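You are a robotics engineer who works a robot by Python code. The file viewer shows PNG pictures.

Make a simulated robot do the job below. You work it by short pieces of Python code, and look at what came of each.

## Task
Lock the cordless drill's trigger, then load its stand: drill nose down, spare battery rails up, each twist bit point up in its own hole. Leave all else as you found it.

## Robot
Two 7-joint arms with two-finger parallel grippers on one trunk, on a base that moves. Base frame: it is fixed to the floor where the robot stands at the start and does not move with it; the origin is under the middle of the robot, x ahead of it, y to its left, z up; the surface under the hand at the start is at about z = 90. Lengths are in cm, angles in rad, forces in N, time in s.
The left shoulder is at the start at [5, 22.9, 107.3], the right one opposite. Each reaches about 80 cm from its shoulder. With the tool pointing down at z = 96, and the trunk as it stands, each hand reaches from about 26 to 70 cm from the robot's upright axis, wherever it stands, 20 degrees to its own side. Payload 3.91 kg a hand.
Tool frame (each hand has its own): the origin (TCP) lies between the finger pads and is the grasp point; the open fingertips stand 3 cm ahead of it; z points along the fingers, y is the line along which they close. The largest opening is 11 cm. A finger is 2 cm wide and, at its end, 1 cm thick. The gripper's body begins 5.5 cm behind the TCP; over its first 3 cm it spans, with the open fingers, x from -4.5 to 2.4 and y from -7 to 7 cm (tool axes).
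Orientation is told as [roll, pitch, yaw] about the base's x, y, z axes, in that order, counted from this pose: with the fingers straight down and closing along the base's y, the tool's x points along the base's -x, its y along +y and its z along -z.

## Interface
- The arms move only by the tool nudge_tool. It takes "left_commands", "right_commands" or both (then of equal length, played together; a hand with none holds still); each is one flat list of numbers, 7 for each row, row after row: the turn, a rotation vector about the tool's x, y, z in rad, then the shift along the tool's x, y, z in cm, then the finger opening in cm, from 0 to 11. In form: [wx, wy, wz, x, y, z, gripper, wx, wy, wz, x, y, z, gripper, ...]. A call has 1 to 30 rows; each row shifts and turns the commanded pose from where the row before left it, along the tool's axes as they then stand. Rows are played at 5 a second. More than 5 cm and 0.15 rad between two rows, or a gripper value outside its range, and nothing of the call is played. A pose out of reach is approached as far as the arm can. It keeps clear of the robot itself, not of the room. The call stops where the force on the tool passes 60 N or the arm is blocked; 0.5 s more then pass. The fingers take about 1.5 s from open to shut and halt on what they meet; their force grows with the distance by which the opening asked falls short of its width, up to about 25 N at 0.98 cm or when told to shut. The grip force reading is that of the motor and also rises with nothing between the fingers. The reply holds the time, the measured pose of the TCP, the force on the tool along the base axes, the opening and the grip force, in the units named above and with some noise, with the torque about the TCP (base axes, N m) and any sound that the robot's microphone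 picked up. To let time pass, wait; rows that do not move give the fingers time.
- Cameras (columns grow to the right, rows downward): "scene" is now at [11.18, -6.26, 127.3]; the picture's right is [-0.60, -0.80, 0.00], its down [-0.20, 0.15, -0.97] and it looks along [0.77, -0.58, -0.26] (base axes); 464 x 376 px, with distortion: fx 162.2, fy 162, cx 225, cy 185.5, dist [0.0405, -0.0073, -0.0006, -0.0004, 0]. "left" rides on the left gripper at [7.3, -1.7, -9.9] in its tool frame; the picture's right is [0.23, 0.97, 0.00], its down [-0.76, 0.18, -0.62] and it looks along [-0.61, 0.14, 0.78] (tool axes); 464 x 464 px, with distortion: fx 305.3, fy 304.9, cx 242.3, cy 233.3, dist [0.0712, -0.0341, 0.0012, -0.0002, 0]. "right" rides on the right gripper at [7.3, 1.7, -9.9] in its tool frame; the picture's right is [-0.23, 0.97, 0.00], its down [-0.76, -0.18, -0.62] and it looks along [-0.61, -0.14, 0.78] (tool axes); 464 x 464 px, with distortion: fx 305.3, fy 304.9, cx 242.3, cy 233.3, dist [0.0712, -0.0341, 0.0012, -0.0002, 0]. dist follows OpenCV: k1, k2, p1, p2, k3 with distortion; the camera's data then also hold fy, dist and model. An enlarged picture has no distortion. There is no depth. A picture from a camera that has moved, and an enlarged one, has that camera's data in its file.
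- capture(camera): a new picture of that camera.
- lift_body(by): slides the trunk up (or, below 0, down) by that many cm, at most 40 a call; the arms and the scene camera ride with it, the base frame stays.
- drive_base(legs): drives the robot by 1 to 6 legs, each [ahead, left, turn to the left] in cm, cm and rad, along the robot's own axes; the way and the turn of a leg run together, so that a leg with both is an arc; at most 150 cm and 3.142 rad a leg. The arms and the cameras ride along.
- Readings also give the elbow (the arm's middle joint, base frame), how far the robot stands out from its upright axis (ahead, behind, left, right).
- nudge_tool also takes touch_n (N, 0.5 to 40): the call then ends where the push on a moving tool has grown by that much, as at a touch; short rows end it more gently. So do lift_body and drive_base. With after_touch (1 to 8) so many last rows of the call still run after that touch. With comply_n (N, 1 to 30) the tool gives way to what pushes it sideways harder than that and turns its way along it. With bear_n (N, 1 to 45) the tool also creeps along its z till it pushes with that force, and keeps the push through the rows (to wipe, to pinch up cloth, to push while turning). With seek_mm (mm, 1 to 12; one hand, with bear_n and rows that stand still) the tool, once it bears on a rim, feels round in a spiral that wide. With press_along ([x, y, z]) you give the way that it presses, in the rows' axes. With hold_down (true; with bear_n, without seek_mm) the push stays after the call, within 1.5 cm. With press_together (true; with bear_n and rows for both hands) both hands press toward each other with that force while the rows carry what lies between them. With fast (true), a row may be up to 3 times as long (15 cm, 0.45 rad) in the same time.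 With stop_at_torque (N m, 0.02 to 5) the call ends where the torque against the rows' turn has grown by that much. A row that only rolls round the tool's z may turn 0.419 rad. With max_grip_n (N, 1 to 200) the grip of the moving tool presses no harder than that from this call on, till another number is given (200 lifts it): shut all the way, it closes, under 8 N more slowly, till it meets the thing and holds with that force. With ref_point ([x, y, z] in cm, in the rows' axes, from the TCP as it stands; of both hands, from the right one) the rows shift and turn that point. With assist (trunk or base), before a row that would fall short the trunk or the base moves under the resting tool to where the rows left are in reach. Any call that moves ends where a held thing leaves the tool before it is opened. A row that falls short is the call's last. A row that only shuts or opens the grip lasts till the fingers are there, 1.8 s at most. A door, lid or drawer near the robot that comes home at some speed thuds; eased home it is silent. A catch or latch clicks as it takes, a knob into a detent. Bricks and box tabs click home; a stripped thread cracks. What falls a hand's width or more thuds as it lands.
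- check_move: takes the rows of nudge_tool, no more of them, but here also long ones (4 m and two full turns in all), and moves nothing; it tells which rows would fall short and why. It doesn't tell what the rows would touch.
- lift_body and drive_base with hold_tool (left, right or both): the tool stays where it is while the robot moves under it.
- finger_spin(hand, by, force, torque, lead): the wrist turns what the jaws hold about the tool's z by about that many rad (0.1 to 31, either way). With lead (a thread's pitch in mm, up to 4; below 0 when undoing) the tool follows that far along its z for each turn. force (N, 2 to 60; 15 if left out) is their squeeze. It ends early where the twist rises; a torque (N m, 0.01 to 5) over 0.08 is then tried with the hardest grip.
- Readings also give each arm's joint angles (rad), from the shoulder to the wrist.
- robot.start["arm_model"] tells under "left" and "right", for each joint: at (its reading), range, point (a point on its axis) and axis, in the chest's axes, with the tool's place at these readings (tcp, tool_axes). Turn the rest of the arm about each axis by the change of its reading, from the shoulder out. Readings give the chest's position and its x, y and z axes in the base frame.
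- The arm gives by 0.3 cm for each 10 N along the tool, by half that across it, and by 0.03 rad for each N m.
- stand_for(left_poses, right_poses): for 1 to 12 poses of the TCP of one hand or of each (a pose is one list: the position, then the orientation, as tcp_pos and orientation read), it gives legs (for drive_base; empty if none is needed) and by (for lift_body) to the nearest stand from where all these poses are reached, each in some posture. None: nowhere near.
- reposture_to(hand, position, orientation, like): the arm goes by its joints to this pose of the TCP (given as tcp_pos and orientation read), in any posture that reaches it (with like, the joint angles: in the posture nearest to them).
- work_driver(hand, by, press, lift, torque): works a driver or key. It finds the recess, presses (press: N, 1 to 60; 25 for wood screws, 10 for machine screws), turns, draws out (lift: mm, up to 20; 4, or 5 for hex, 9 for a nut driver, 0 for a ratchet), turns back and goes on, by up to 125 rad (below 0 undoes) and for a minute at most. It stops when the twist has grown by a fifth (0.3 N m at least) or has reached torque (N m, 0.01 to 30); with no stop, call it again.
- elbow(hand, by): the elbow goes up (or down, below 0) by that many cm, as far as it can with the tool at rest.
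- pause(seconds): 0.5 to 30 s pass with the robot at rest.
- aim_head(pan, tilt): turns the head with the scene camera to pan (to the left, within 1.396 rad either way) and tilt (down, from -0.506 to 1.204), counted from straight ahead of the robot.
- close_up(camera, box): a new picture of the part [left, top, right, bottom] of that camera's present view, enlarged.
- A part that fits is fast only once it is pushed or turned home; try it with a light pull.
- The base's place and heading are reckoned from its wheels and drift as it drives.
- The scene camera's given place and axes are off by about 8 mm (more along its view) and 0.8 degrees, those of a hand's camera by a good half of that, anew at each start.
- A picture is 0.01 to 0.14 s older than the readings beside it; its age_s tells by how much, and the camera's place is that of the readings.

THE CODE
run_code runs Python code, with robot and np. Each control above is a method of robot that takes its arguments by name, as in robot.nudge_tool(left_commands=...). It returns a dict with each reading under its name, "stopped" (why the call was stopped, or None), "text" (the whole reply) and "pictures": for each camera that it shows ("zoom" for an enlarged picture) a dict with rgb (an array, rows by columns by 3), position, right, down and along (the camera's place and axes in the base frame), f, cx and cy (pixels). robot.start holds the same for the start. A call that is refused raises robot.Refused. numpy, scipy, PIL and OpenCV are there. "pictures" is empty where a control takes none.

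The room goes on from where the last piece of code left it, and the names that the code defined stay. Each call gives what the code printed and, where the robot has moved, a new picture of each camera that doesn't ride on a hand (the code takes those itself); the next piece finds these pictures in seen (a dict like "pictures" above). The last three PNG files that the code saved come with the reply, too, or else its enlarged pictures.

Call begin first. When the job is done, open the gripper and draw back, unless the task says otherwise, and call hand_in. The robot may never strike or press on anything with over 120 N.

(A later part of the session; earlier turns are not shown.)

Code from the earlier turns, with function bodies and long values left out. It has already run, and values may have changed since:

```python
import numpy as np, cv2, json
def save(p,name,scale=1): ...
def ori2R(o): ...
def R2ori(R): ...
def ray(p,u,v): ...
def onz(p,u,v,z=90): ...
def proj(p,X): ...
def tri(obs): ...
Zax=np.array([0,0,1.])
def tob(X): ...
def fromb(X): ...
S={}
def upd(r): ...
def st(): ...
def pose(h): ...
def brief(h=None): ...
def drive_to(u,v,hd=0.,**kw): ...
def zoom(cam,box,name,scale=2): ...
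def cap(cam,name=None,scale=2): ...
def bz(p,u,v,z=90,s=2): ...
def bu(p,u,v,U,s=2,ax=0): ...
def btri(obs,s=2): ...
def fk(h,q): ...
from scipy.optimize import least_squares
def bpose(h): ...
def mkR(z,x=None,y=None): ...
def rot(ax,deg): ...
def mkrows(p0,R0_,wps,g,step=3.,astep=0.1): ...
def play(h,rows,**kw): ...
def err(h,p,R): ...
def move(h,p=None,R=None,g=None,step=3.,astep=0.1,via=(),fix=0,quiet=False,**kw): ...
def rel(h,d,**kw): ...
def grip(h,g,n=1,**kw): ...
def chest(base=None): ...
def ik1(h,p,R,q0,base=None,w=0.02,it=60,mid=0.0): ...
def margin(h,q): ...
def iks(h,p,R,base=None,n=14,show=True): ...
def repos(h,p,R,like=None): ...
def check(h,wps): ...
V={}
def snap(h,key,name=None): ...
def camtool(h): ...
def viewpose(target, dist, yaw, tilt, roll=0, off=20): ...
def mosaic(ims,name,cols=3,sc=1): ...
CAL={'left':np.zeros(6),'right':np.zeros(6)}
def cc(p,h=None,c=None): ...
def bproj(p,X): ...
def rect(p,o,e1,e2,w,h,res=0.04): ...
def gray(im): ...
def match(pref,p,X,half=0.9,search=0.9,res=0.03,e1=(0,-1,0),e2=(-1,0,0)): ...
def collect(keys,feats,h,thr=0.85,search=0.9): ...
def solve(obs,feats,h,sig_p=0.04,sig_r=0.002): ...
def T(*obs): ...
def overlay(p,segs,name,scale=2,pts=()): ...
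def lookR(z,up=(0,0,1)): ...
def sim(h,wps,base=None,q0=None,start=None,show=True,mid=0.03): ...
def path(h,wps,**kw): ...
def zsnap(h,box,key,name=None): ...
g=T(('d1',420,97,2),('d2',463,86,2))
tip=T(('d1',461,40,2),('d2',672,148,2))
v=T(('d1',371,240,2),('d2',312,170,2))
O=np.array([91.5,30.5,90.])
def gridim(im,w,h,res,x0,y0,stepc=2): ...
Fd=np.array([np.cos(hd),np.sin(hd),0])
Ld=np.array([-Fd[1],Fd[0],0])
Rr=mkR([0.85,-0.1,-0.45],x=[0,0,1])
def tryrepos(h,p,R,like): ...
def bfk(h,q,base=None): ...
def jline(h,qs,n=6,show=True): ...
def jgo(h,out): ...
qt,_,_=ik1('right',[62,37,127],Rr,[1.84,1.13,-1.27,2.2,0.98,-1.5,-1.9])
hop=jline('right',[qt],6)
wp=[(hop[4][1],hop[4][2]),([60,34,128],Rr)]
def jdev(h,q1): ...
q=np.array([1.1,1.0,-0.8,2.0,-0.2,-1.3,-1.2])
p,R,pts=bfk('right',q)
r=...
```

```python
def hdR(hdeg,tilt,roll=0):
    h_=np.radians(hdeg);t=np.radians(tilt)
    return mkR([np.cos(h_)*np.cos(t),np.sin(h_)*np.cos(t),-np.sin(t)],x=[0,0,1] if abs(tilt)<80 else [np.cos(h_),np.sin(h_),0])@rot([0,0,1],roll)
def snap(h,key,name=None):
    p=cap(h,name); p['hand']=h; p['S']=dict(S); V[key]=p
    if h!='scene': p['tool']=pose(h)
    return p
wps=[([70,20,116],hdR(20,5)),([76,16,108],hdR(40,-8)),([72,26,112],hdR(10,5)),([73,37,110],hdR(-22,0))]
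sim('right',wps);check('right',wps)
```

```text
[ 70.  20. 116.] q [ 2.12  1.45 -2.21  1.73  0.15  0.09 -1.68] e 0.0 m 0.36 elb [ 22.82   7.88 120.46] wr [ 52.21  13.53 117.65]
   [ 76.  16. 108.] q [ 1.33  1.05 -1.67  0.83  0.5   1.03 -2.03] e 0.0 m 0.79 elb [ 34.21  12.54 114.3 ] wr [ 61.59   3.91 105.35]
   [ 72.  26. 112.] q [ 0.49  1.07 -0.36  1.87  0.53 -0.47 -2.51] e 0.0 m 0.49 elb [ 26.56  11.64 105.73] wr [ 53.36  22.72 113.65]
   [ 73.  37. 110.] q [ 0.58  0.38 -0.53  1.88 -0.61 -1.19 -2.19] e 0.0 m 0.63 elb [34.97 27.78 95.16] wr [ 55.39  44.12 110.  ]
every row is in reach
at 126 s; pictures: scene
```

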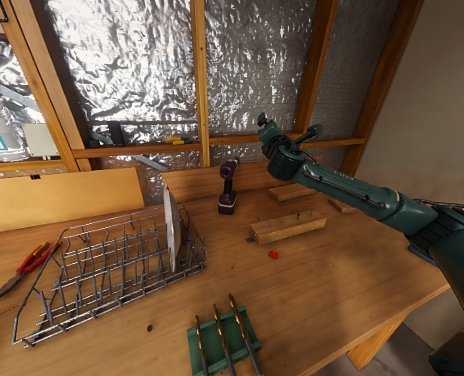

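```python
wps=[([71,30,117],hdR(-10,8))]
sim('right',wps)
path('right',wps); st(); brief('right'); snap('right','r1','a')
move('right',[75,37,112],hdR(-24,3)); st(); brief('right'); snap('right','r2','b')
```

```text
[ 71.  30. 117.] q [ 1.33  1.12 -1.25  2.04  0.18 -1.1  -1.8 ] e 0.0 m 0.47 elb [ 32.38  11.27 115.61] wr [ 52.47  33.27 119.64]
right at [ 70.99  29.98 116.91] err [-0.01 -0.02 -0.09] [-0.24 -0.07  0.23] F [0.12 0.52 0.2 ] w 11.0
right p [ 70.97  29.99 116.94] z [ 0.98 -0.17 -0.14] y [-0.17 -0.99  0.  ] F [-0.01 -0.36  0.3 ] T [0.01 0.   0.03] w 11.0 gf 0.0 q [ 1.31  1.13 -1.25  2.05  0.15 -1.1  -1.78] elb [ 32.33  11.43 116.15]
t 129.0 base [12.76 61.28] hd -0.001 chest z 119.4 stopped None
right at [ 75.13  37.07 111.94] err [ 0.13  0.07 -0.06] [ 0.04 -0.24 -0.11] F [-0.09  0.92 -0.4 ] w 11.0
right p [ 75.14  37.05 111.96] z [ 0.91 -0.41 -0.05] y [-0.41 -0.91 -0.  ] F [0.01 0.36 0.2 ] T [-0.04  0.04  0.01] w 11.0 gf 0.1 q [ 1.25  0.7  -1.37  1.8  -0.18 -1.48 -1.62] elb [ 41.32  19.32 111.77]
t 130.9 base [12.76 61.28] hd -0.001 chest z 119.48 stopped None
at 131 s; pictures: scene, a.png, b.png
```

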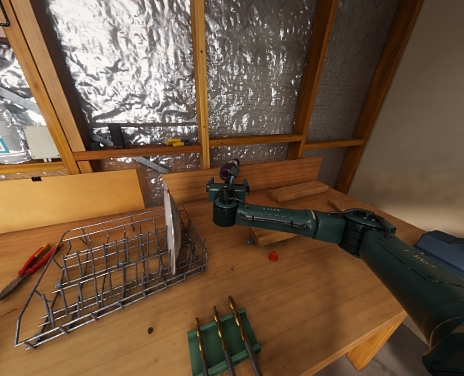

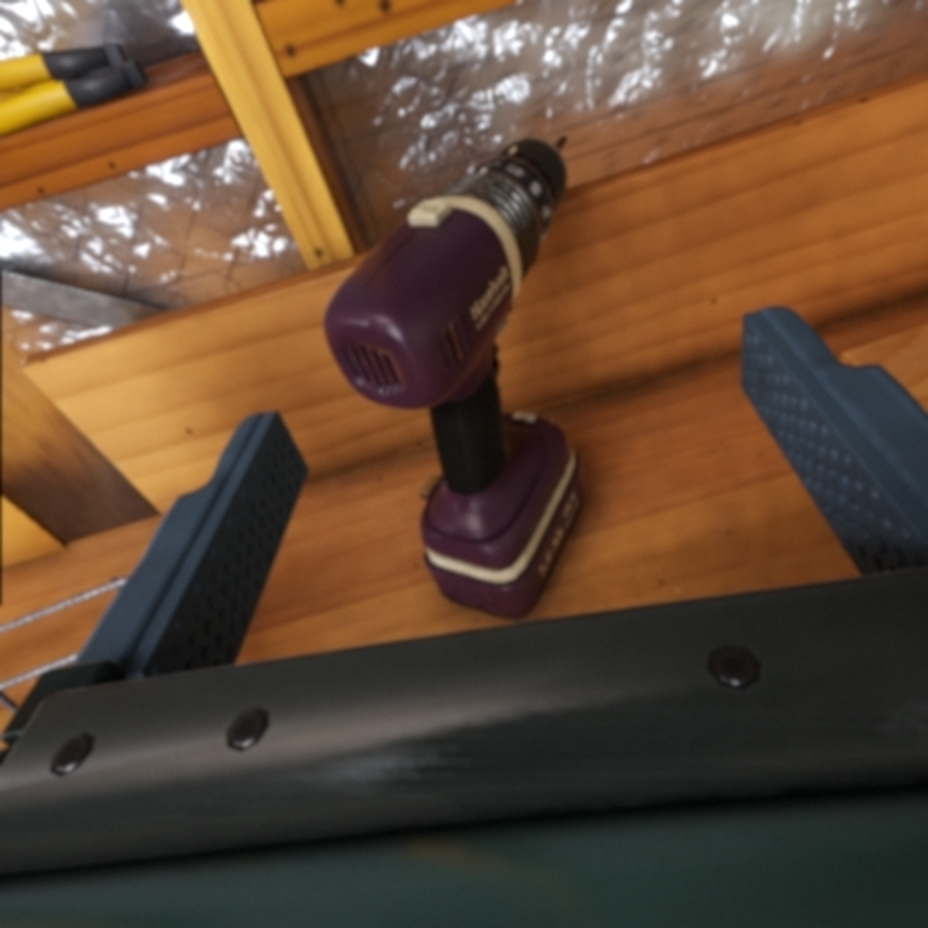

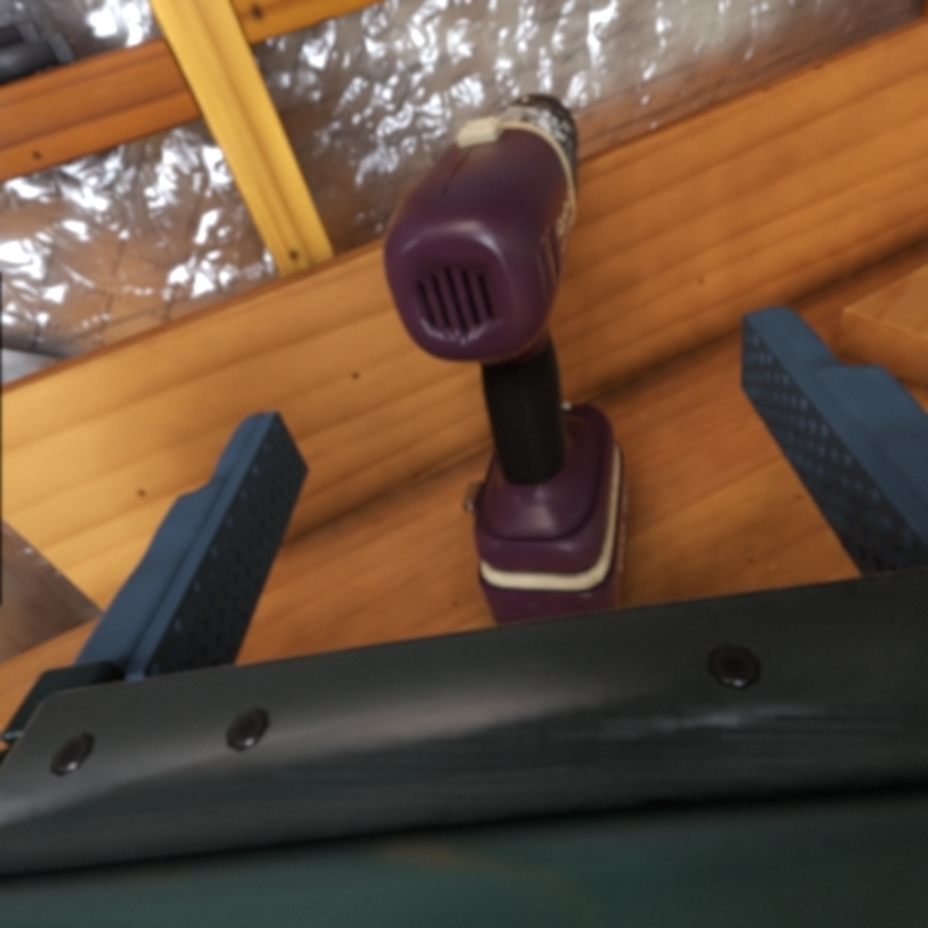

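```python
def tray(p,u,v,s=2):
    o,d=ray(p,(u+.5)/s-.5,(v+.5)/s-.5);pt,Rt=p['tool'];return Rt.T@(o-pt),Rt.T@d
def ty(p,u,v,y,s=2,ax=1):
    o,d=tray(p,u,v,s);return o+d*(y-o[ax])/d[ax]
for uv,y in [((258,292),-5.5),((259,368),-5.5),((724,392),5.5),((693,448),5.5)]:
    print('L',ty(cc(V['d1']),*uv,y),'raw',ty(V['d1'],*uv,y))
RF=[((276,412),(1,-5.5)),((308,468),(-1,-5.5)),((744,316),(1,5.5)),((743,383),(-1,5.5))]
for uv,(x,y) in RF: print('R raw',ty(V['r2'],*uv,y))
def tproj(p,Xt):
    pt,Rt=p['tool'];return proj(p,np.atleast_2d(Xt)@Rt.T+pt)
known=[(g[0],[('r1',428,212),('r2',478,129)]),(v[0],[('r1',371,368),('r2',456,300)]),(tip[0],[('r1',566,137)])]
def res(x):
    r=[]
    for uv,(a,b) in RF: r+=list((tproj(cc(V['r2'],'right',x[:6]),[a*0.97,b,2.6])-(np.array(uv)/2-.25))/0.7)
    for j,(X,oo) in enumerate(known):
        for k,u,v_ in oo: r+=list((bproj(cc(V[k],'right',x[:6]),X+x[6:9]+x[9+3*j:12+3*j])-(np.array([u,v_])/2-.25))/1.0)
    return np.r_[r,x[:3]/0.5,x[3:6]/0.009,x[6:8]/0.7,x[8]/0.1,x[9:]/0.15]
s=least_squares(res,np.zeros(18));print(s.x[:3],np.degrees(s.x[3:6]),s.x[6:9],s.fun)
CAL['right']=s.x[:6]
```

```text
L [ 1.21 -5.5   2.53] raw [ 0.55 -5.5   3.91]
L [-0.73 -5.5   2.53] raw [-1.55 -5.5   3.97]
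L [1.24 5.5  2.28] raw [1.28 5.5  2.39]
L [-0.49  5.5   2.28] raw [-0.38  5.5   2.37]
R raw [ 0.1  -5.5   2.98]
R raw [-1.82 -5.5   3.06]
R raw [0.68 5.5  1.87]
R raw [-0.89  5.5   1.77]
[-0.15 -0.28 -0.3 ] [ 0.55 -0.78 -0.17] [-0.5  -0.54 -0.06] [ 0.22 -1.6   0.64  1.63 -0.04 -2.92 -0.69  3.44 -0.52 -0.35  0.72  0.23
 -0.1  -0.06  0.23  0.03 -1.1  -0.71 -0.29 -0.56 -0.6   1.07 -1.51 -0.33
 -0.72 -0.77 -0.61  0.27  0.45  0.02  0.14  0.29  0.06 -0.56 -0.91 -1.  ]
at 131 s; pictures: none, as the robot has not moved
```

```python
O2=O+[-0.5,-0.54,0]
def D(x,y,z): return O2+Fd*x+Ld*y+Zax*z
move('right',[78.5,37,105],hdR(-28,8)); st(); brief('right'); p=snap('right','r3')
segs=[[D(-7.3,0,21.2),D(18,0,21.2)],[D(-7.3,0,18),D(-7.3,0,24.3),D(0,0,24.5)],[D(-4.8,0,9),D(-3.6,0,16)],[D(-2.8,1.7,9),D(-1.4,1.7,16)],[D(-2.8,-1.7,9),D(-1.4,-1.7,16)],[D(-7,3.8,0),D(-7,-3.8,0),D(4.5,-3.8,0),D(4.5,3.8,0),D(-7,3.8,0)]]
overlay(cc(p),segs,'a')
overlay(cc(V['r1']),segs,'b')
```

```text
right at [ 78.43  36.94 104.95] err [-0.07 -0.06 -0.05] [ 0.16  0.12 -0.18] F [-0.39 -0.21 -1.6 ] w 11.0
right p [ 78.41  36.93 104.98] z [ 0.87 -0.47 -0.14] y [-0.47 -0.88 -0.  ] F [ 1.02 -0.11 -0.5 ] T [0.01 0.   0.03] w 11.0 gf 0.1 q [ 1.18  0.59 -1.38  1.55 -0.18 -1.43 -1.55] elb [ 42.83  22.81 109.71]
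t 132.5 base [12.76 61.28] hd -0.001 chest z 119.48 stopped None
at 133 s; pictures: scene, a.png, b.png
```

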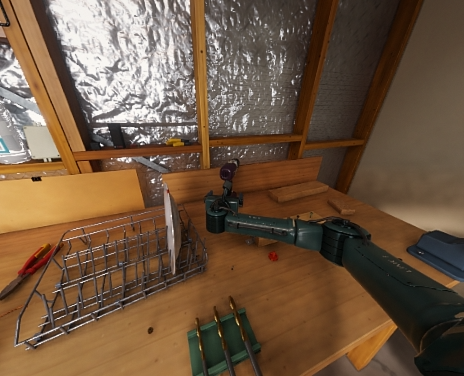

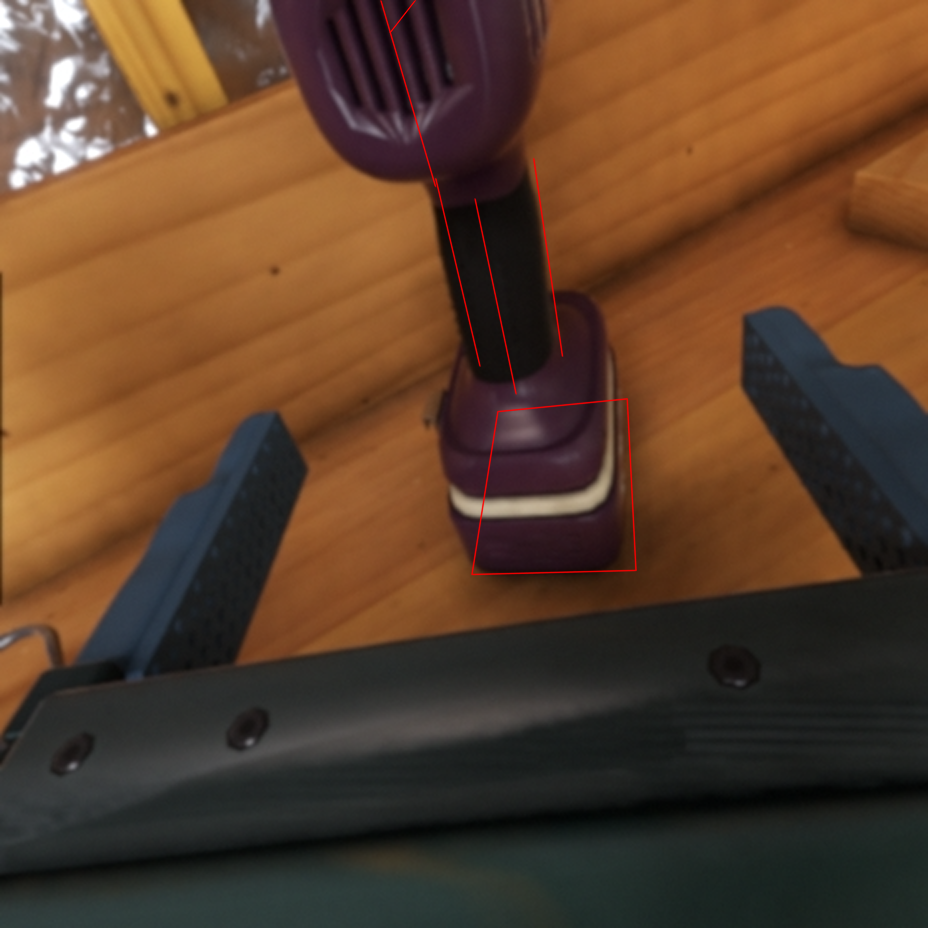

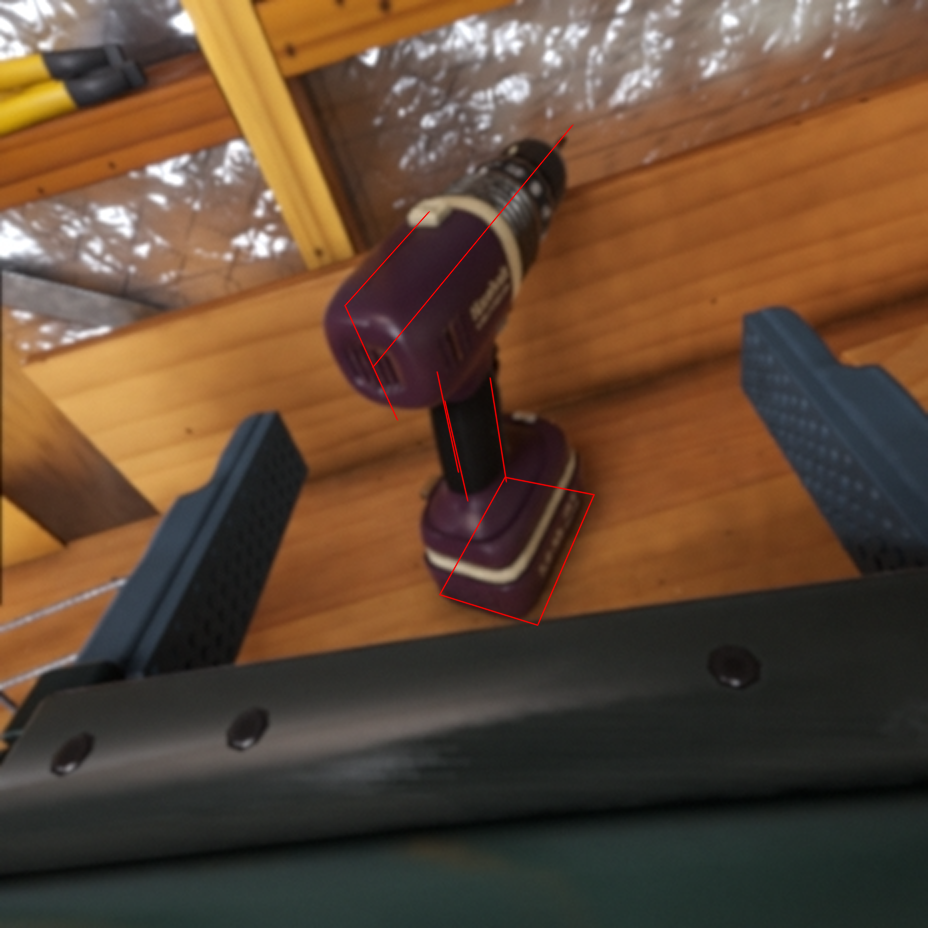

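```python
O2=O2+Ld*0.3
Rg=hdR(-36,5)
move('right',D(-8,0,13),Rg,step=2,touch_n=6); st(); brief('right')
move('right',D(-2.4,0,12.8),Rg,step=1.5,touch_n=6); st(); brief('right'); p=snap('right','r4')
segs=[[D(-4.8,0,9),D(-3.6,0,16)],[D(-2.8,1.7,9),D(-1.4,1.7,16)],[D(-2.8,-1.7,9),D(-1.4,-1.7,16)]]
overlay(cc(p),segs,'a')
s_=cap('scene');u=bproj(s_,D(-4,0,13)); zsnap('scene',[u[0]-40,u[1]-35,u[0]+40,u[1]+35],'z5','b')
```

```text
right at [ 84.73  35.03 102.85] err [-0.02  0.07 -0.15] [-0.04  0.14  0.09] F [ 0.14 -0.84 -0.5 ] w 11.0
right p [ 84.7   35.03 102.85] z [ 0.81 -0.58 -0.09] y [-0.59 -0.81  0.  ] F [ 0.61 -0.18 -0.3 ] T [-0.05 -0.   -0.02] w 11.0 gf 0.1 q [ 1.2   0.38 -1.39  1.09 -0.27 -1.31 -1.46] elb [ 45.31  28.38 108.77]
t 136.4 base [12.76 61.28] hd -0.001 chest z 119.48 stopped None
right at [ 89.21  31.65 103.  ] err [-0.04  0.02  0.2 ] [-0.13  0.06  0.21] F [ 0.38 -0.15  0.6 ] w 11.0
right p [ 89.2   31.69 103.02] z [ 0.81 -0.59 -0.09] y [-0.59 -0.81  0.  ] F [ 0.07  0.44 -0.1 ] T [-0.   -0.02 -0.04] w 11.0 gf 0.0 q [ 1.24  0.28 -1.38  0.75 -0.28 -1.07 -1.44] elb [ 46.56  31.64 109.85]
t 139.6 base [12.76 61.28] hd -0.001 chest z 119.48 stopped None
at 140 s; pictures: scene, a.png, b.png
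```

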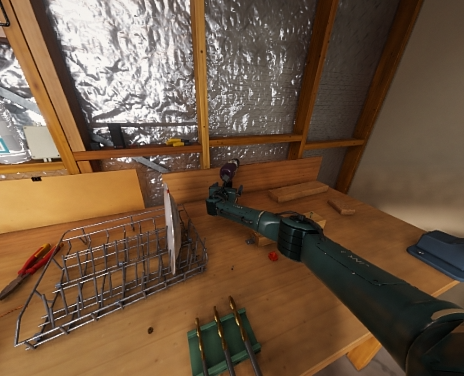

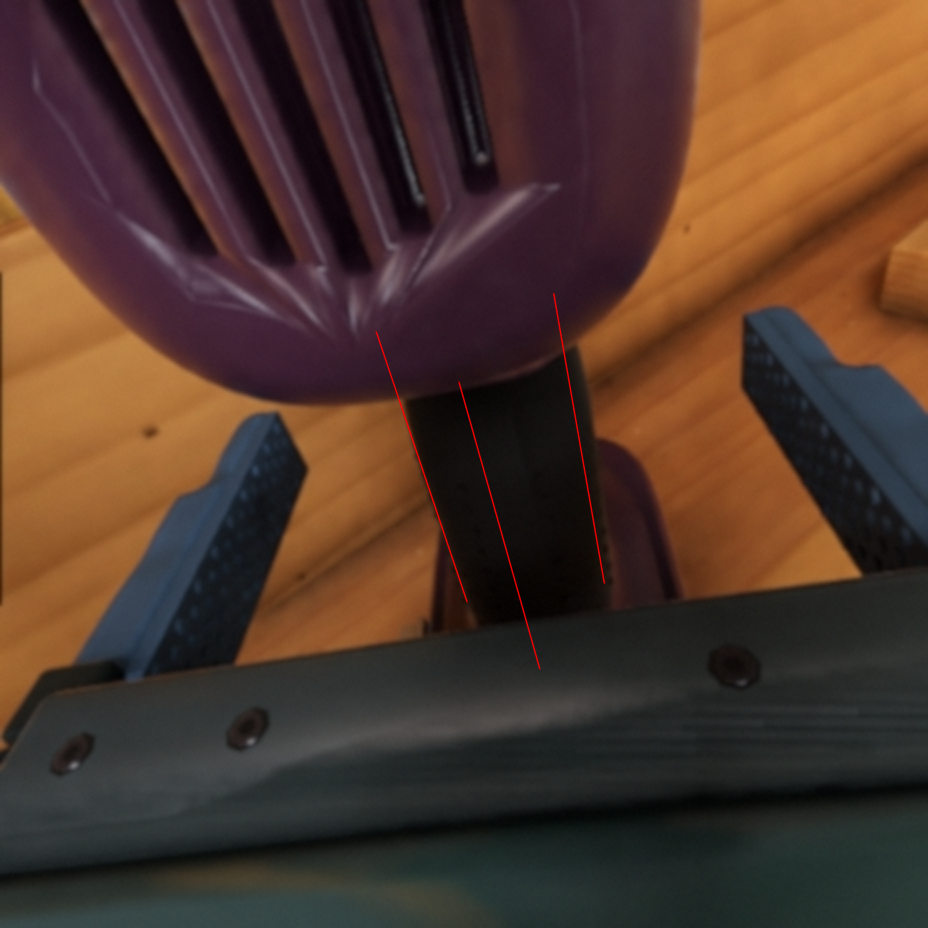

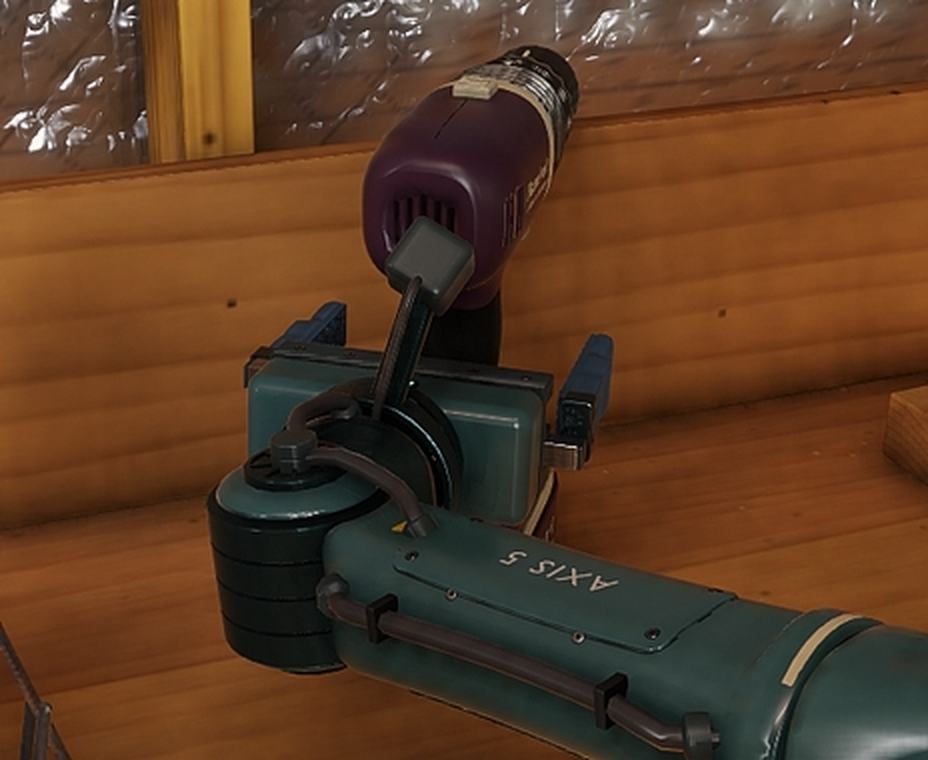

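```python
rel('right',-Ld*0.08)
grip('right',5.0); grip('right',0,max_grip_n=7); grip('right',0,n=3,max_grip_n=200); st(); brief('right')
pa=snap('right','r5')
rel('right',[0,0,2.0],step=0.5); upd(robot.pause(seconds=1.5)); brief('right')
pb=snap('right','r6'); mosaic([pa['rgb'],pb['rgb']],'a',2)
zsnap('scene',[u[0]-40,u[1]-35,u[0]+40,u[1]+35],'z6','b')
```

```text
right at [ 89.18  31.48 103.04] err [ 0.03 -0.14  0.02] [0. 0. 0.] F [ 0.3  -0.09  1.1 ] w 11.0
right w 5.05 gf 0.1 F [-0.16  0.12  0.4 ]
right w 3.66 gf 7.1 F [0.35 0.49 0.2 ]
right w 3.68 gf 24.5 F [ 0.71 -0.38  0.5 ]
right p [ 89.17  31.5  103.02] z [ 0.81 -0.58 -0.09] y [-0.58 -0.81  0.  ] F [-0.57 -0.46 -0.5 ] T [ 0.02  0.01 -0.02] w 3.68 gf 24.0 q [ 1.24  0.29 -1.38  0.75 -0.28 -1.07 -1.44] elb [ 46.59  31.33 110.07]
t 143.8 base [12.76 61.28] hd -0.001 chest z 119.48 stopped None
right at [ 89.15  31.45 104.92] err [-0.02 -0.05 -0.1 ] [ 0.33  0.33 -0.18] F [ -0.25   0.17 -16.9 ] w 3.65
right p [ 89.17  31.45 104.9 ] z [ 0.81 -0.59 -0.09] y [-0.59 -0.81  0.  ] F [ -0.04   0.64 -17.4 ] T [0.07 0.11 0.03] w 3.65 gf 24.2 q [ 1.27  0.31 -1.36  0.81 -0.25 -1.1  -1.49] elb [ 46.45  30.58 111.03]
t 147.4 base [12.76 61.28] hd -0.001 chest z 119.52 stopped None
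at 148 s; pictures: scene, a.png, b.png
```

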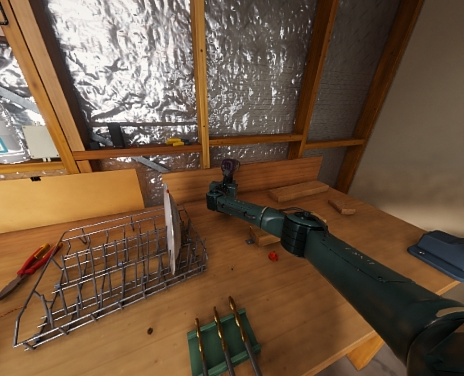

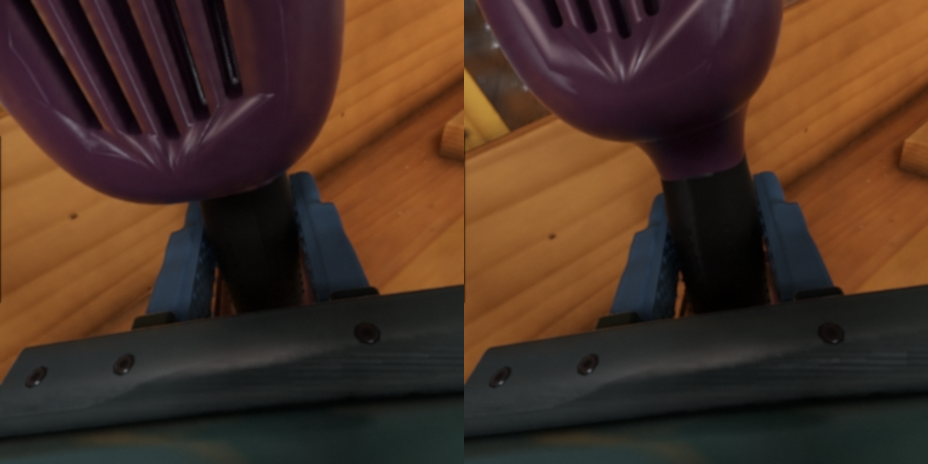

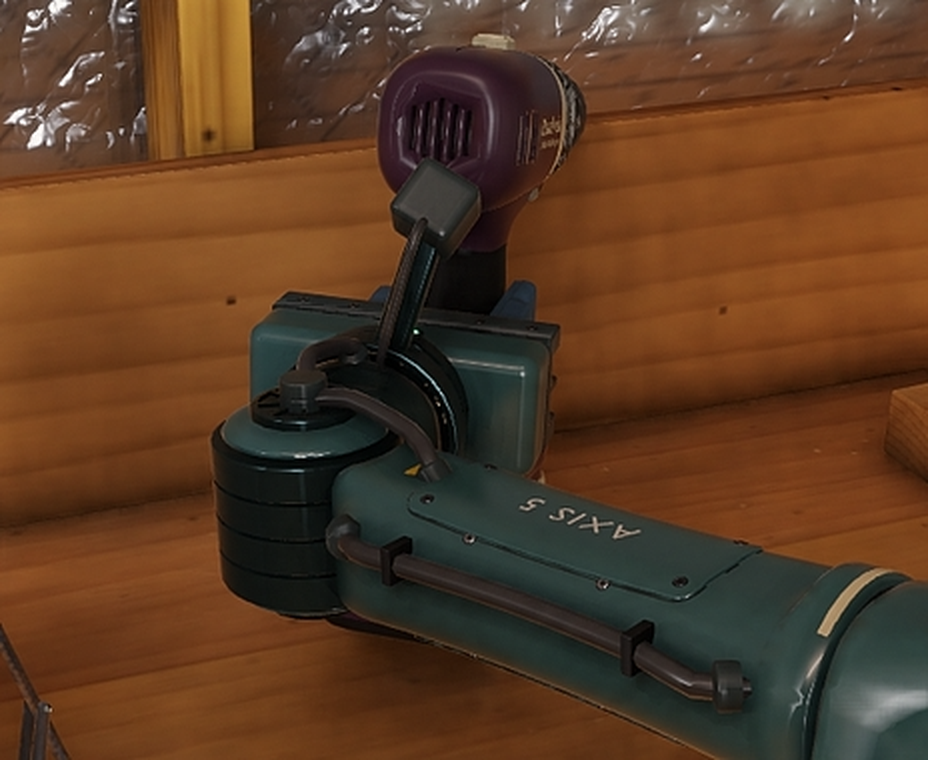

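```python
ims=[]
for k in range(3):
    rel('right',[0,0,0.9],step=0.3,quiet=True); upd(robot.pause(seconds=1.0))
    print(bpose('right')[0],'F',tob(S['right_ft_force']),'T',tob(S['right_torque']),S['right_grip_width']); ims.append(snap('right','r7')['rgb'])
mosaic(ims,'a',3)
zsnap('scene',[u[0]-40,u[1]-40,u[0]+40,u[1]+35],'z6','b')
```

```text
[ 89.26  31.46 105.89] F [  0.17   0.25 -17.3 ] T [0.13 0.17 0.  ] 3.65
[ 89.17  31.56 106.74] F [ -0.51  -0.38 -18.8 ] T [ 0.28  0.34 -0.03] 3.65
[ 89.13  31.29 107.51] F [  0.    0.  -17.6] T [0.24 0.31 0.02] 3.65
at 156 s; pictures: scene, a.png, b.png
```

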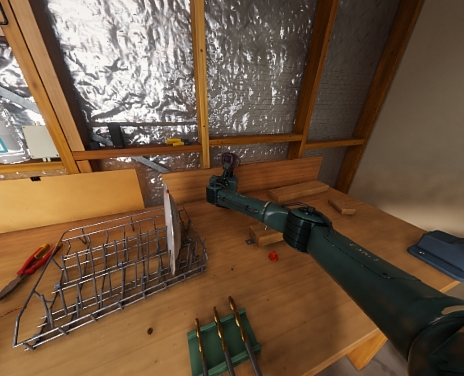

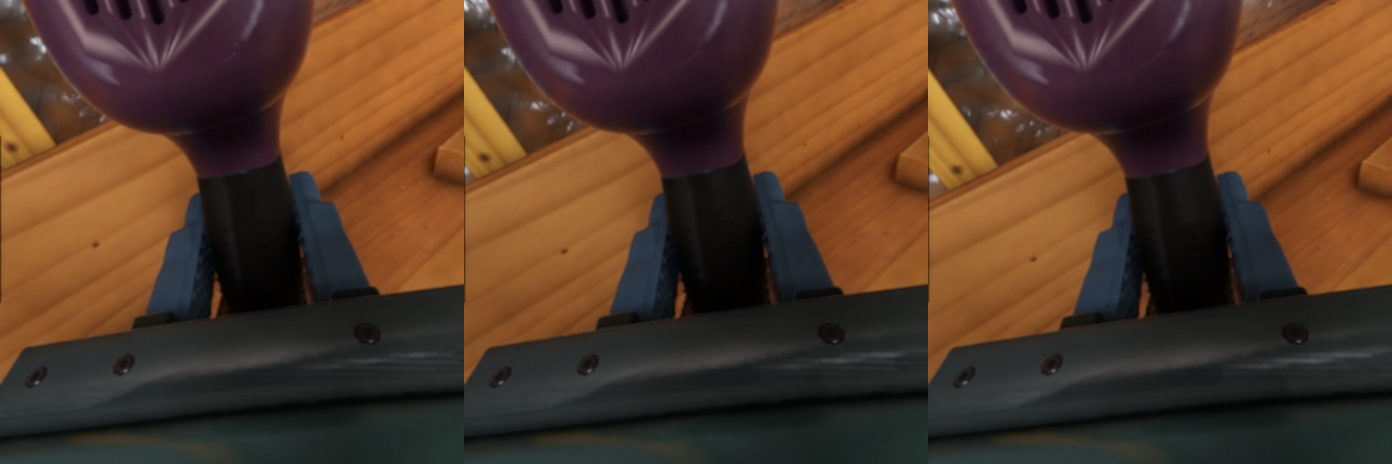

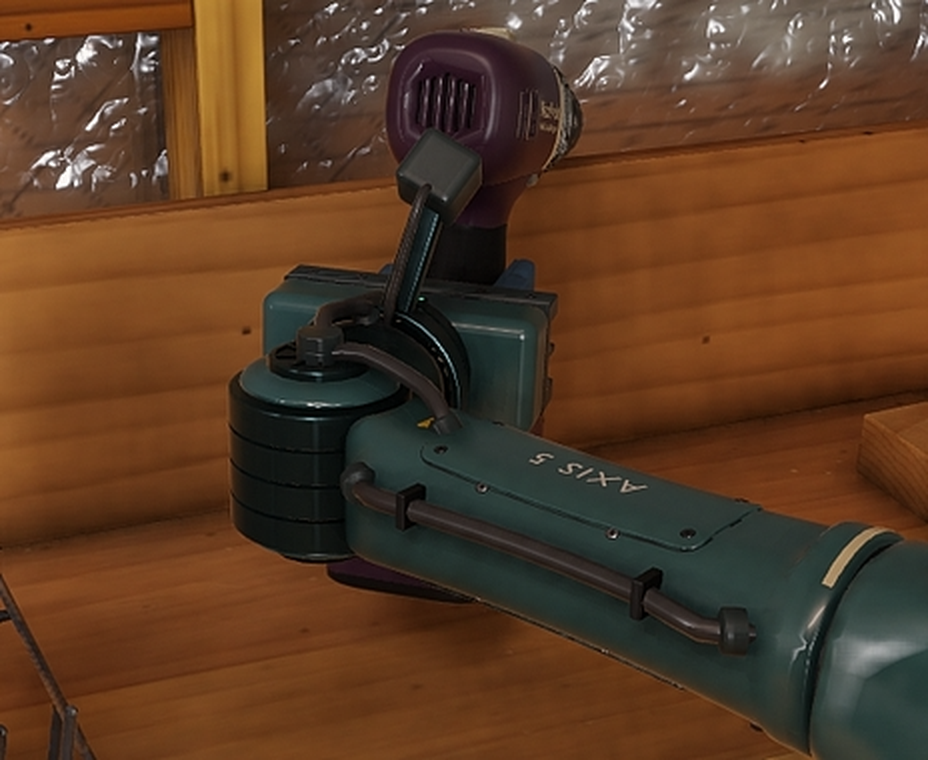

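```python
wps=[([79,31.5,108],hdR(-36,3)),([75,32,117],hdR(-25,3)),([68,36,118],hdR(-10,3))]
sim('right',wps)
path('right',wps[:1],step=1.2,astep=0.05); path('right',wps[1:],step=1.5,astep=0.05); st(); brief('right')
snap('right','r8','a')
```

```text
[ 79.   31.5 108. ] q [ 1.18  0.63 -1.32  1.51 -0.27 -1.47 -1.57] e 0.0 m 0.54 elb [ 42.16  21.65 109.82] wr [ 63.65  42.66 108.99]
   [ 75.  32. 117.] q [ 1.26  0.83 -1.22  1.84 -0.09 -1.41 -1.75] e 0.0 m 0.59 elb [ 39.31  16.78 113.32] wr [ 57.81  40.02 117.99]
   [ 68.  36. 118.] q [ 1.23  1.   -1.2   2.19 -0.   -1.33 -1.76] e 0.0 m 0.32 elb [ 35.23  13.2  114.07] wr [ 49.32  39.3  118.99]
right at [ 78.99  31.54 108.1 ] err [-0.01  0.04  0.1 ] [-0.12 -0.03  0.38] F [  0.55  -0.26 -19.3 ] w 3.65
right at [ 67.79  36.28 118.02] err [-0.21  0.28  0.02] [-0.17 -0.12 -0.07] F [ -0.16  -0.74 -18.5 ] w 3.65
right p [ 67.78  36.29 117.99] z [ 0.98 -0.18 -0.05] y [-0.18 -0.98  0.  ] F [ -0.31  -0.27 -19.  ] T [0.07 0.41 0.03] w 3.65 gf 25.6 q [ 1.31  1.01 -1.29  2.2   0.01 -1.35 -1.72] elb [ 35.15  13.15 115.2 ]
t 161.8 base [12.76 61.28] hd -0.001 chest z 119.45 stopped None
at 162 s; pictures: scene, a.png
```

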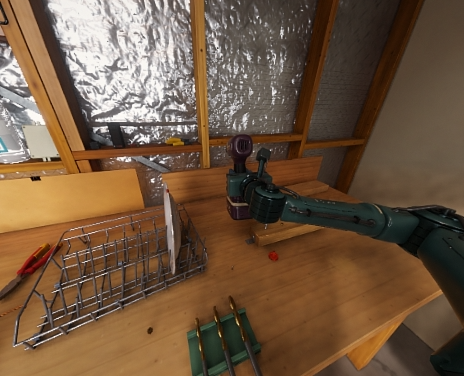

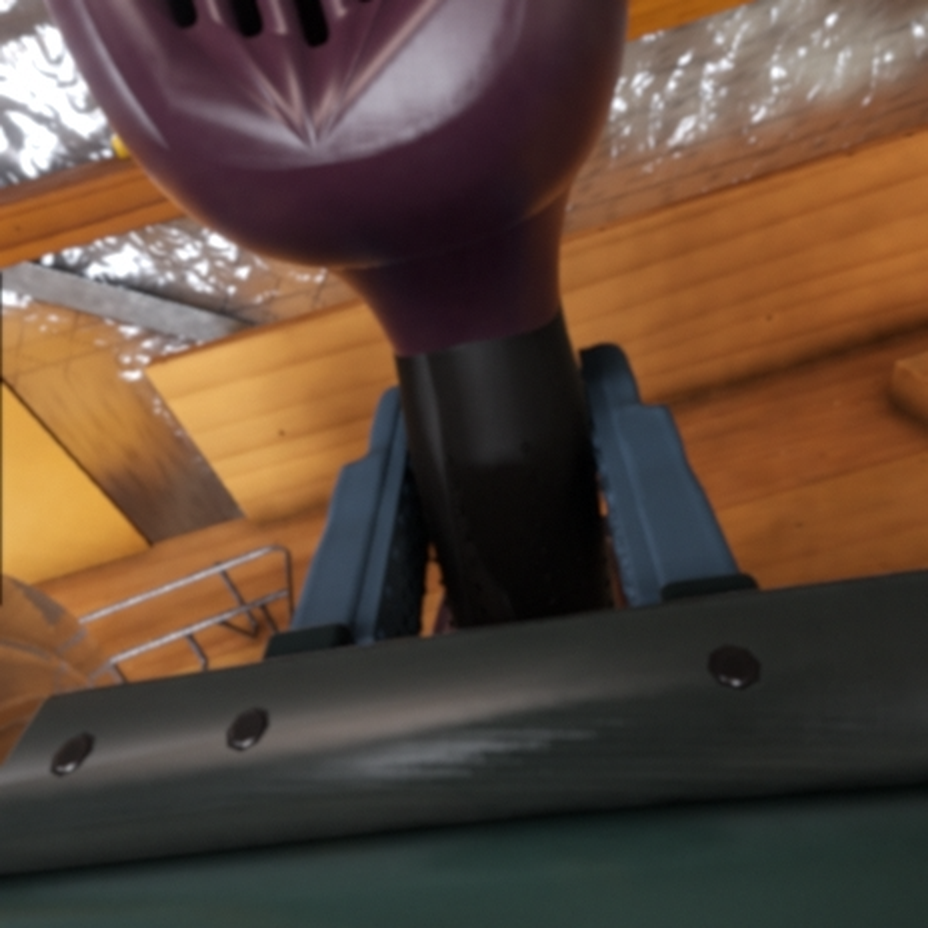

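```python
drive_to(-4,61); drive_to(-4,22); upd(robot.aim_head(pan=0,tilt=0.4)); brief()
wps=[([50,10,117],hdR(10,0)),([48,20,113],hdR(30,-8))]
sim('right',wps)
Rl=hdR(-60,0); pl_=np.array([52,22,117])-Rl[:,2]*14
sim('left',[(pl_,Rl)])
snap('right','r9','a')
```

```text
left p [ 25.51  43.51 132.79] z [ 0.72 -0.32 -0.61] y [-0.4  -0.91  0.01] F [ 0.18 -0.62 -0.5 ] T [ 0.03  0.02 -0.01] w 11.0 gf 0.0 q [ 2.22  1.28 -1.    2.33  1.94 -1.59 -2.31] elb [  8.62  73.36 126.54]
right p [ 50.84  -3.74 117.6 ] z [ 0.98 -0.18 -0.05] y [-0.18 -0.98  0.01] F [  0.06  -0.78 -18.5 ] T [ 0.06  0.42 -0.05] w 3.65 gf 24.7 q [ 1.31  1.01 -1.29  2.2   0.   -1.35 -1.72] elb [ 18.   -26.81 115.08]
t 169.4 base [-4.   21.19] hd -0.004 chest z 119.29 stopped None
   [ 50.  10. 117.] q [ 1.29  0.77 -1.34  2.19 -0.09 -1.2  -1.72] e 0.0 m 0.33 elb [ 23.5  -22.07 113.07] wr [ 31.29   6.7  117.  ]
   [ 48.  20. 113.] q [ 1.13  0.63 -1.4   2.08 -0.46 -0.87 -1.57] e 0.0 m 0.43 elb [ 24.62 -18.56 108.43] wr [ 31.7   10.6  110.36]
   [ 45.    34.12 117.  ] q [ 2.02  1.13 -2.19  2.06  1.04  0.32 -2.56] e 0.0 m 0.38 elb [ 15.2   71.36 124.74] wr [ 35.51  50.58 117.01]
at 169 s; pictures: scene, a.png
```

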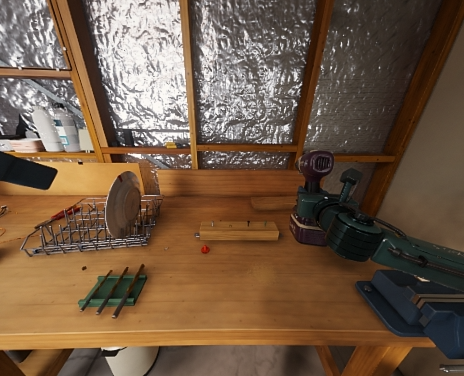

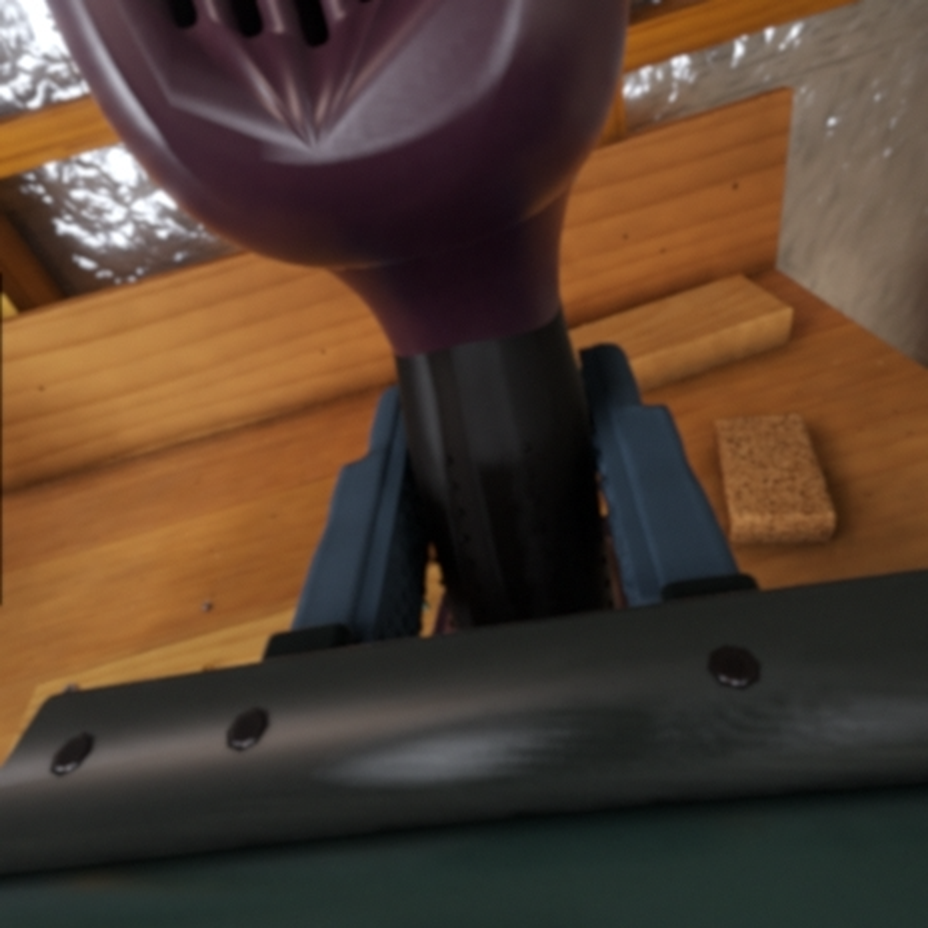

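```python
drive_to(-4,33)
wps=[([50,18,118],hdR(10,0)),([48,28,114],hdR(45,-8))]
sim('right',wps)
path('right',wps,step=1.5,astep=0.05); st(); brief()
s_=cap('scene');u=bproj(s_,bpose('right')[0]+[4,4,0]); zsnap('scene',[u[0]-60,u[1]-55,u[0]+60,u[1]+55],'z7','a')
```

```text
[ 50.  18. 118.] q [ 1.3   0.89 -1.31  2.21 -0.04 -1.11 -1.72] e 0.0 m 0.3 elb [ 20.84 -13.22 114.11] wr [ 31.29  14.7  118.  ]
   [ 48.  28. 114.] q [ 1.07  0.82 -1.25  2.04 -0.46 -0.36 -1.49] e 0.0 m 0.47 elb [ 20.52 -11.71 108.96] wr [ 34.7   14.7  111.35]
right at [ 47.95  28.   113.65] err [-0.05 -0.   -0.35] [-0.15  0.24 -0.12] F [  0.27  -0.31 -19.1 ] w 3.65
left p [ 25.49  54.85 132.78] z [ 0.72 -0.32 -0.62] y [-0.41 -0.91  0.01] F [-0.41 -0.93 -0.3 ] T [0.03 0.02 0.01] w 11.0 gf 0.0 q [ 2.22  1.28 -1.    2.33  1.94 -1.59 -2.31] elb [  9.05  84.87 126.72]
right p [ 47.91  27.93 113.73] z [0.7  0.7  0.13] y [ 0.7  -0.71 -0.  ] F [ -0.05   0.28 -17.9 ] T [-0.32  0.32  0.02] w 3.65 gf 24.5 q [ 1.05  0.82 -1.24  2.05 -0.44 -0.36 -1.51] elb [ 20.4  -11.74 108.91]
t 177.0 base [-4.32 32.78] hd -0.011 chest z 119.33 stopped None
at 177 s; pictures: scene, a.png
```

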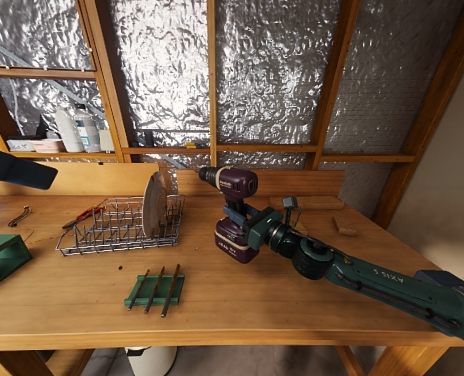

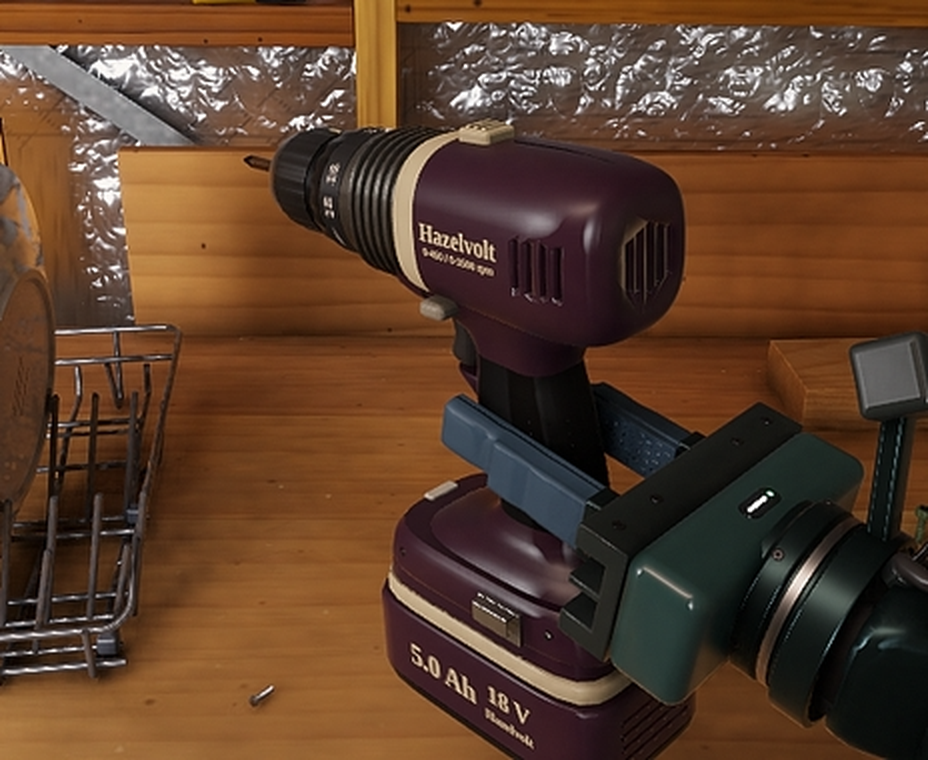

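```python
pR,RR=bpose('right')
Fd2=np.array([RR[0,2],RR[1,2],0]);Fd2/=np.linalg.norm(Fd2);Ld2=np.array([-Fd2[1],Fd2[0],0])
def onplane(p,u,v,X0,n,s=2):
    o,d=ray(p,(u+.5)/s-.5,(v+.5)/s-.5);o=tob(o);d=tob(d);return o+d*((np.array(X0)-o)@n)/(d@n)
btn=onplane(V['z7'],432,310,pR+Ld2*3.2,Ld2);print(btn,RR.T@(btn-pR))
for roll in(-90,90):
    R1=hdR(-45,12,roll);print(roll,R1[:,0])
    wps=[(btn-hdR(-45,20)[:,2]*18,hdR(-45,25,roll/2)),(btn-R1[:,2]*12,R1),(btn-hdR(-45,0)[:,2]*3,hdR(-45,0,roll)),(btn-hdR(-95,0)[:,2]*9,hdR(-95,0,roll))]
    sim('left',wps)
```

```text
[ 48.87  33.38 118.85] [ 4.47 -3.2   5.16]
-90 [0.71 0.71 0.  ]
   [ 36.91  45.34 125.01] q [ 1.74  1.19 -1.17  2.35  1.47 -0.9  -1.77] e 0.0 m 0.16 elb [ 14.48  83.67 122.3 ] wr [ 24.73  57.52 133.03]
   [ 40.57  41.68 121.35] q [ 1.39  1.08 -1.12  2.36  0.87 -0.69 -0.74] e 0.0 m 0.15 elb [ 17.59  82.06 117.19] wr [ 27.43  54.83 125.28]
   [ 46.74  35.5  118.85] q [ 1.13  0.77 -1.08  2.14  0.33 -0.57 -0.59] e 0.0 m 0.37 elb [ 23.07  75.82 110.11] wr [ 33.31  48.94 118.83]
   [ 49.65  42.35 118.85] q [ 1.87  0.71 -2.09  1.34  0.42  1.14 -0.28] e 0.0 m 0.47 elb [ 25.19  74.47 125.68] wr [ 51.31  61.27 118.83]
90 [-0.71 -0.71  0.  ]
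   [ 36.91  45.34 125.01] q [ 2.96  0.95 -2.56  2.39  1.37 -0.29 -2.99] e 2.27 m 0.0 elb [  6.66  80.19 137.68] wr [ 24.04  56.3  132.11]
   [ 40.57  41.68 121.35] q [ 2.45  1.   -2.3   2.36  0.26 -0.37 -2.96] e 1.19 m 0.04 elb [ 14.1   80.84 132.32] wr [ 27.42  54.82 125.3 ]
   [ 46.74  35.5  118.85] q [ 1.88  0.8  -1.94  2.14 -0.29 -0.56 -2.69] e 0.0 m 0.32 elb [ 23.45  76.52 125.63] wr [ 33.31  48.94 118.85]
   [ 49.65  42.35 118.85] q [ 1.13  0.64 -0.82  1.34 -0.62  1.2  -2.77] e 0.0 m 0.23 elb [ 25.2   72.91 109.53] wr [ 51.3   61.27 118.85]
at 177 s; pictures: none, as the robot has not moved
```

```python
R1=hdR(-45,12,-90)
grip('left',6)
path('left',[(btn-hdR(-45,20)[:,2]*18,hdR(-45,25,-45)),(btn-R1[:,2]*12,R1)]); st(); brief('left')
def zat(h,X,half,key,name=None):
    p=snap(h,key+'_full'); u=bproj(cc(p),X); H_,W_=p['rgb'].shape[:2]
    x0=int(np.clip(u[0]-half,0,W_-2*half));y0=int(np.clip(u[1]-half,0,H_-2*half))
    return zsnap(h,[x0,y0,x0+2*half,y0+2*half],key,name)
zat('left',btn,70,'b1','a'); save(V['b1_full'],'c.png',2)
R2=hdR(-62,0,-90)
move('left',btn-R2[:,2]*9+R2[:,0]*3+[0,0,-2],R2); st(); brief('left')
zat('left',btn,70,'b2','b')
```

```text
left w 5.97 gf 0.0 F [-0.04 -0.58  0.  ]
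left at [ 40.51  41.77 121.36] err [-0.05  0.09  0.01] [-0.51 -0.11  0.05] F [ 0.48  0.15 -0.1 ] w 5.97
left p [ 40.5   41.76 121.34] z [ 0.69 -0.69 -0.2 ] y [ 0.15 -0.14  0.98] F [-0.14 -0.02  0.9 ] T [0.01 0.02 0.  ] w 5.97 gf 0.0 q [ 1.45  1.1  -1.19  2.37  0.85 -0.65 -0.7 ] elb [ 17.21  82.4  118.29]
t 183.3 base [-4.32 32.78] hd -0.011 chest z 119.36 stopped None
left at [ 47.32  42.82 116.89] err [0.03 0.08 0.04] [ 0.35 -0.2   0.03] F [0.2  0.11 0.  ] w 5.97
left p [ 47.31  42.79 116.85] z [ 0.47 -0.88 -0.  ] y [-0.   -0.01  1.  ] F [-0.29  0.45  0.1 ] T [ 0.01 -0.02  0.03] w 5.97 gf 0.2 q [ 1.97  1.   -2.15  1.96  1.09  0.35 -1.02] elb [ 18.47  80.79 125.42]
t 185.6 base [-4.32 32.78] hd -0.011 chest z 119.58 stopped None
at 186 s; pictures: scene, a.png, c.png, b.png
```

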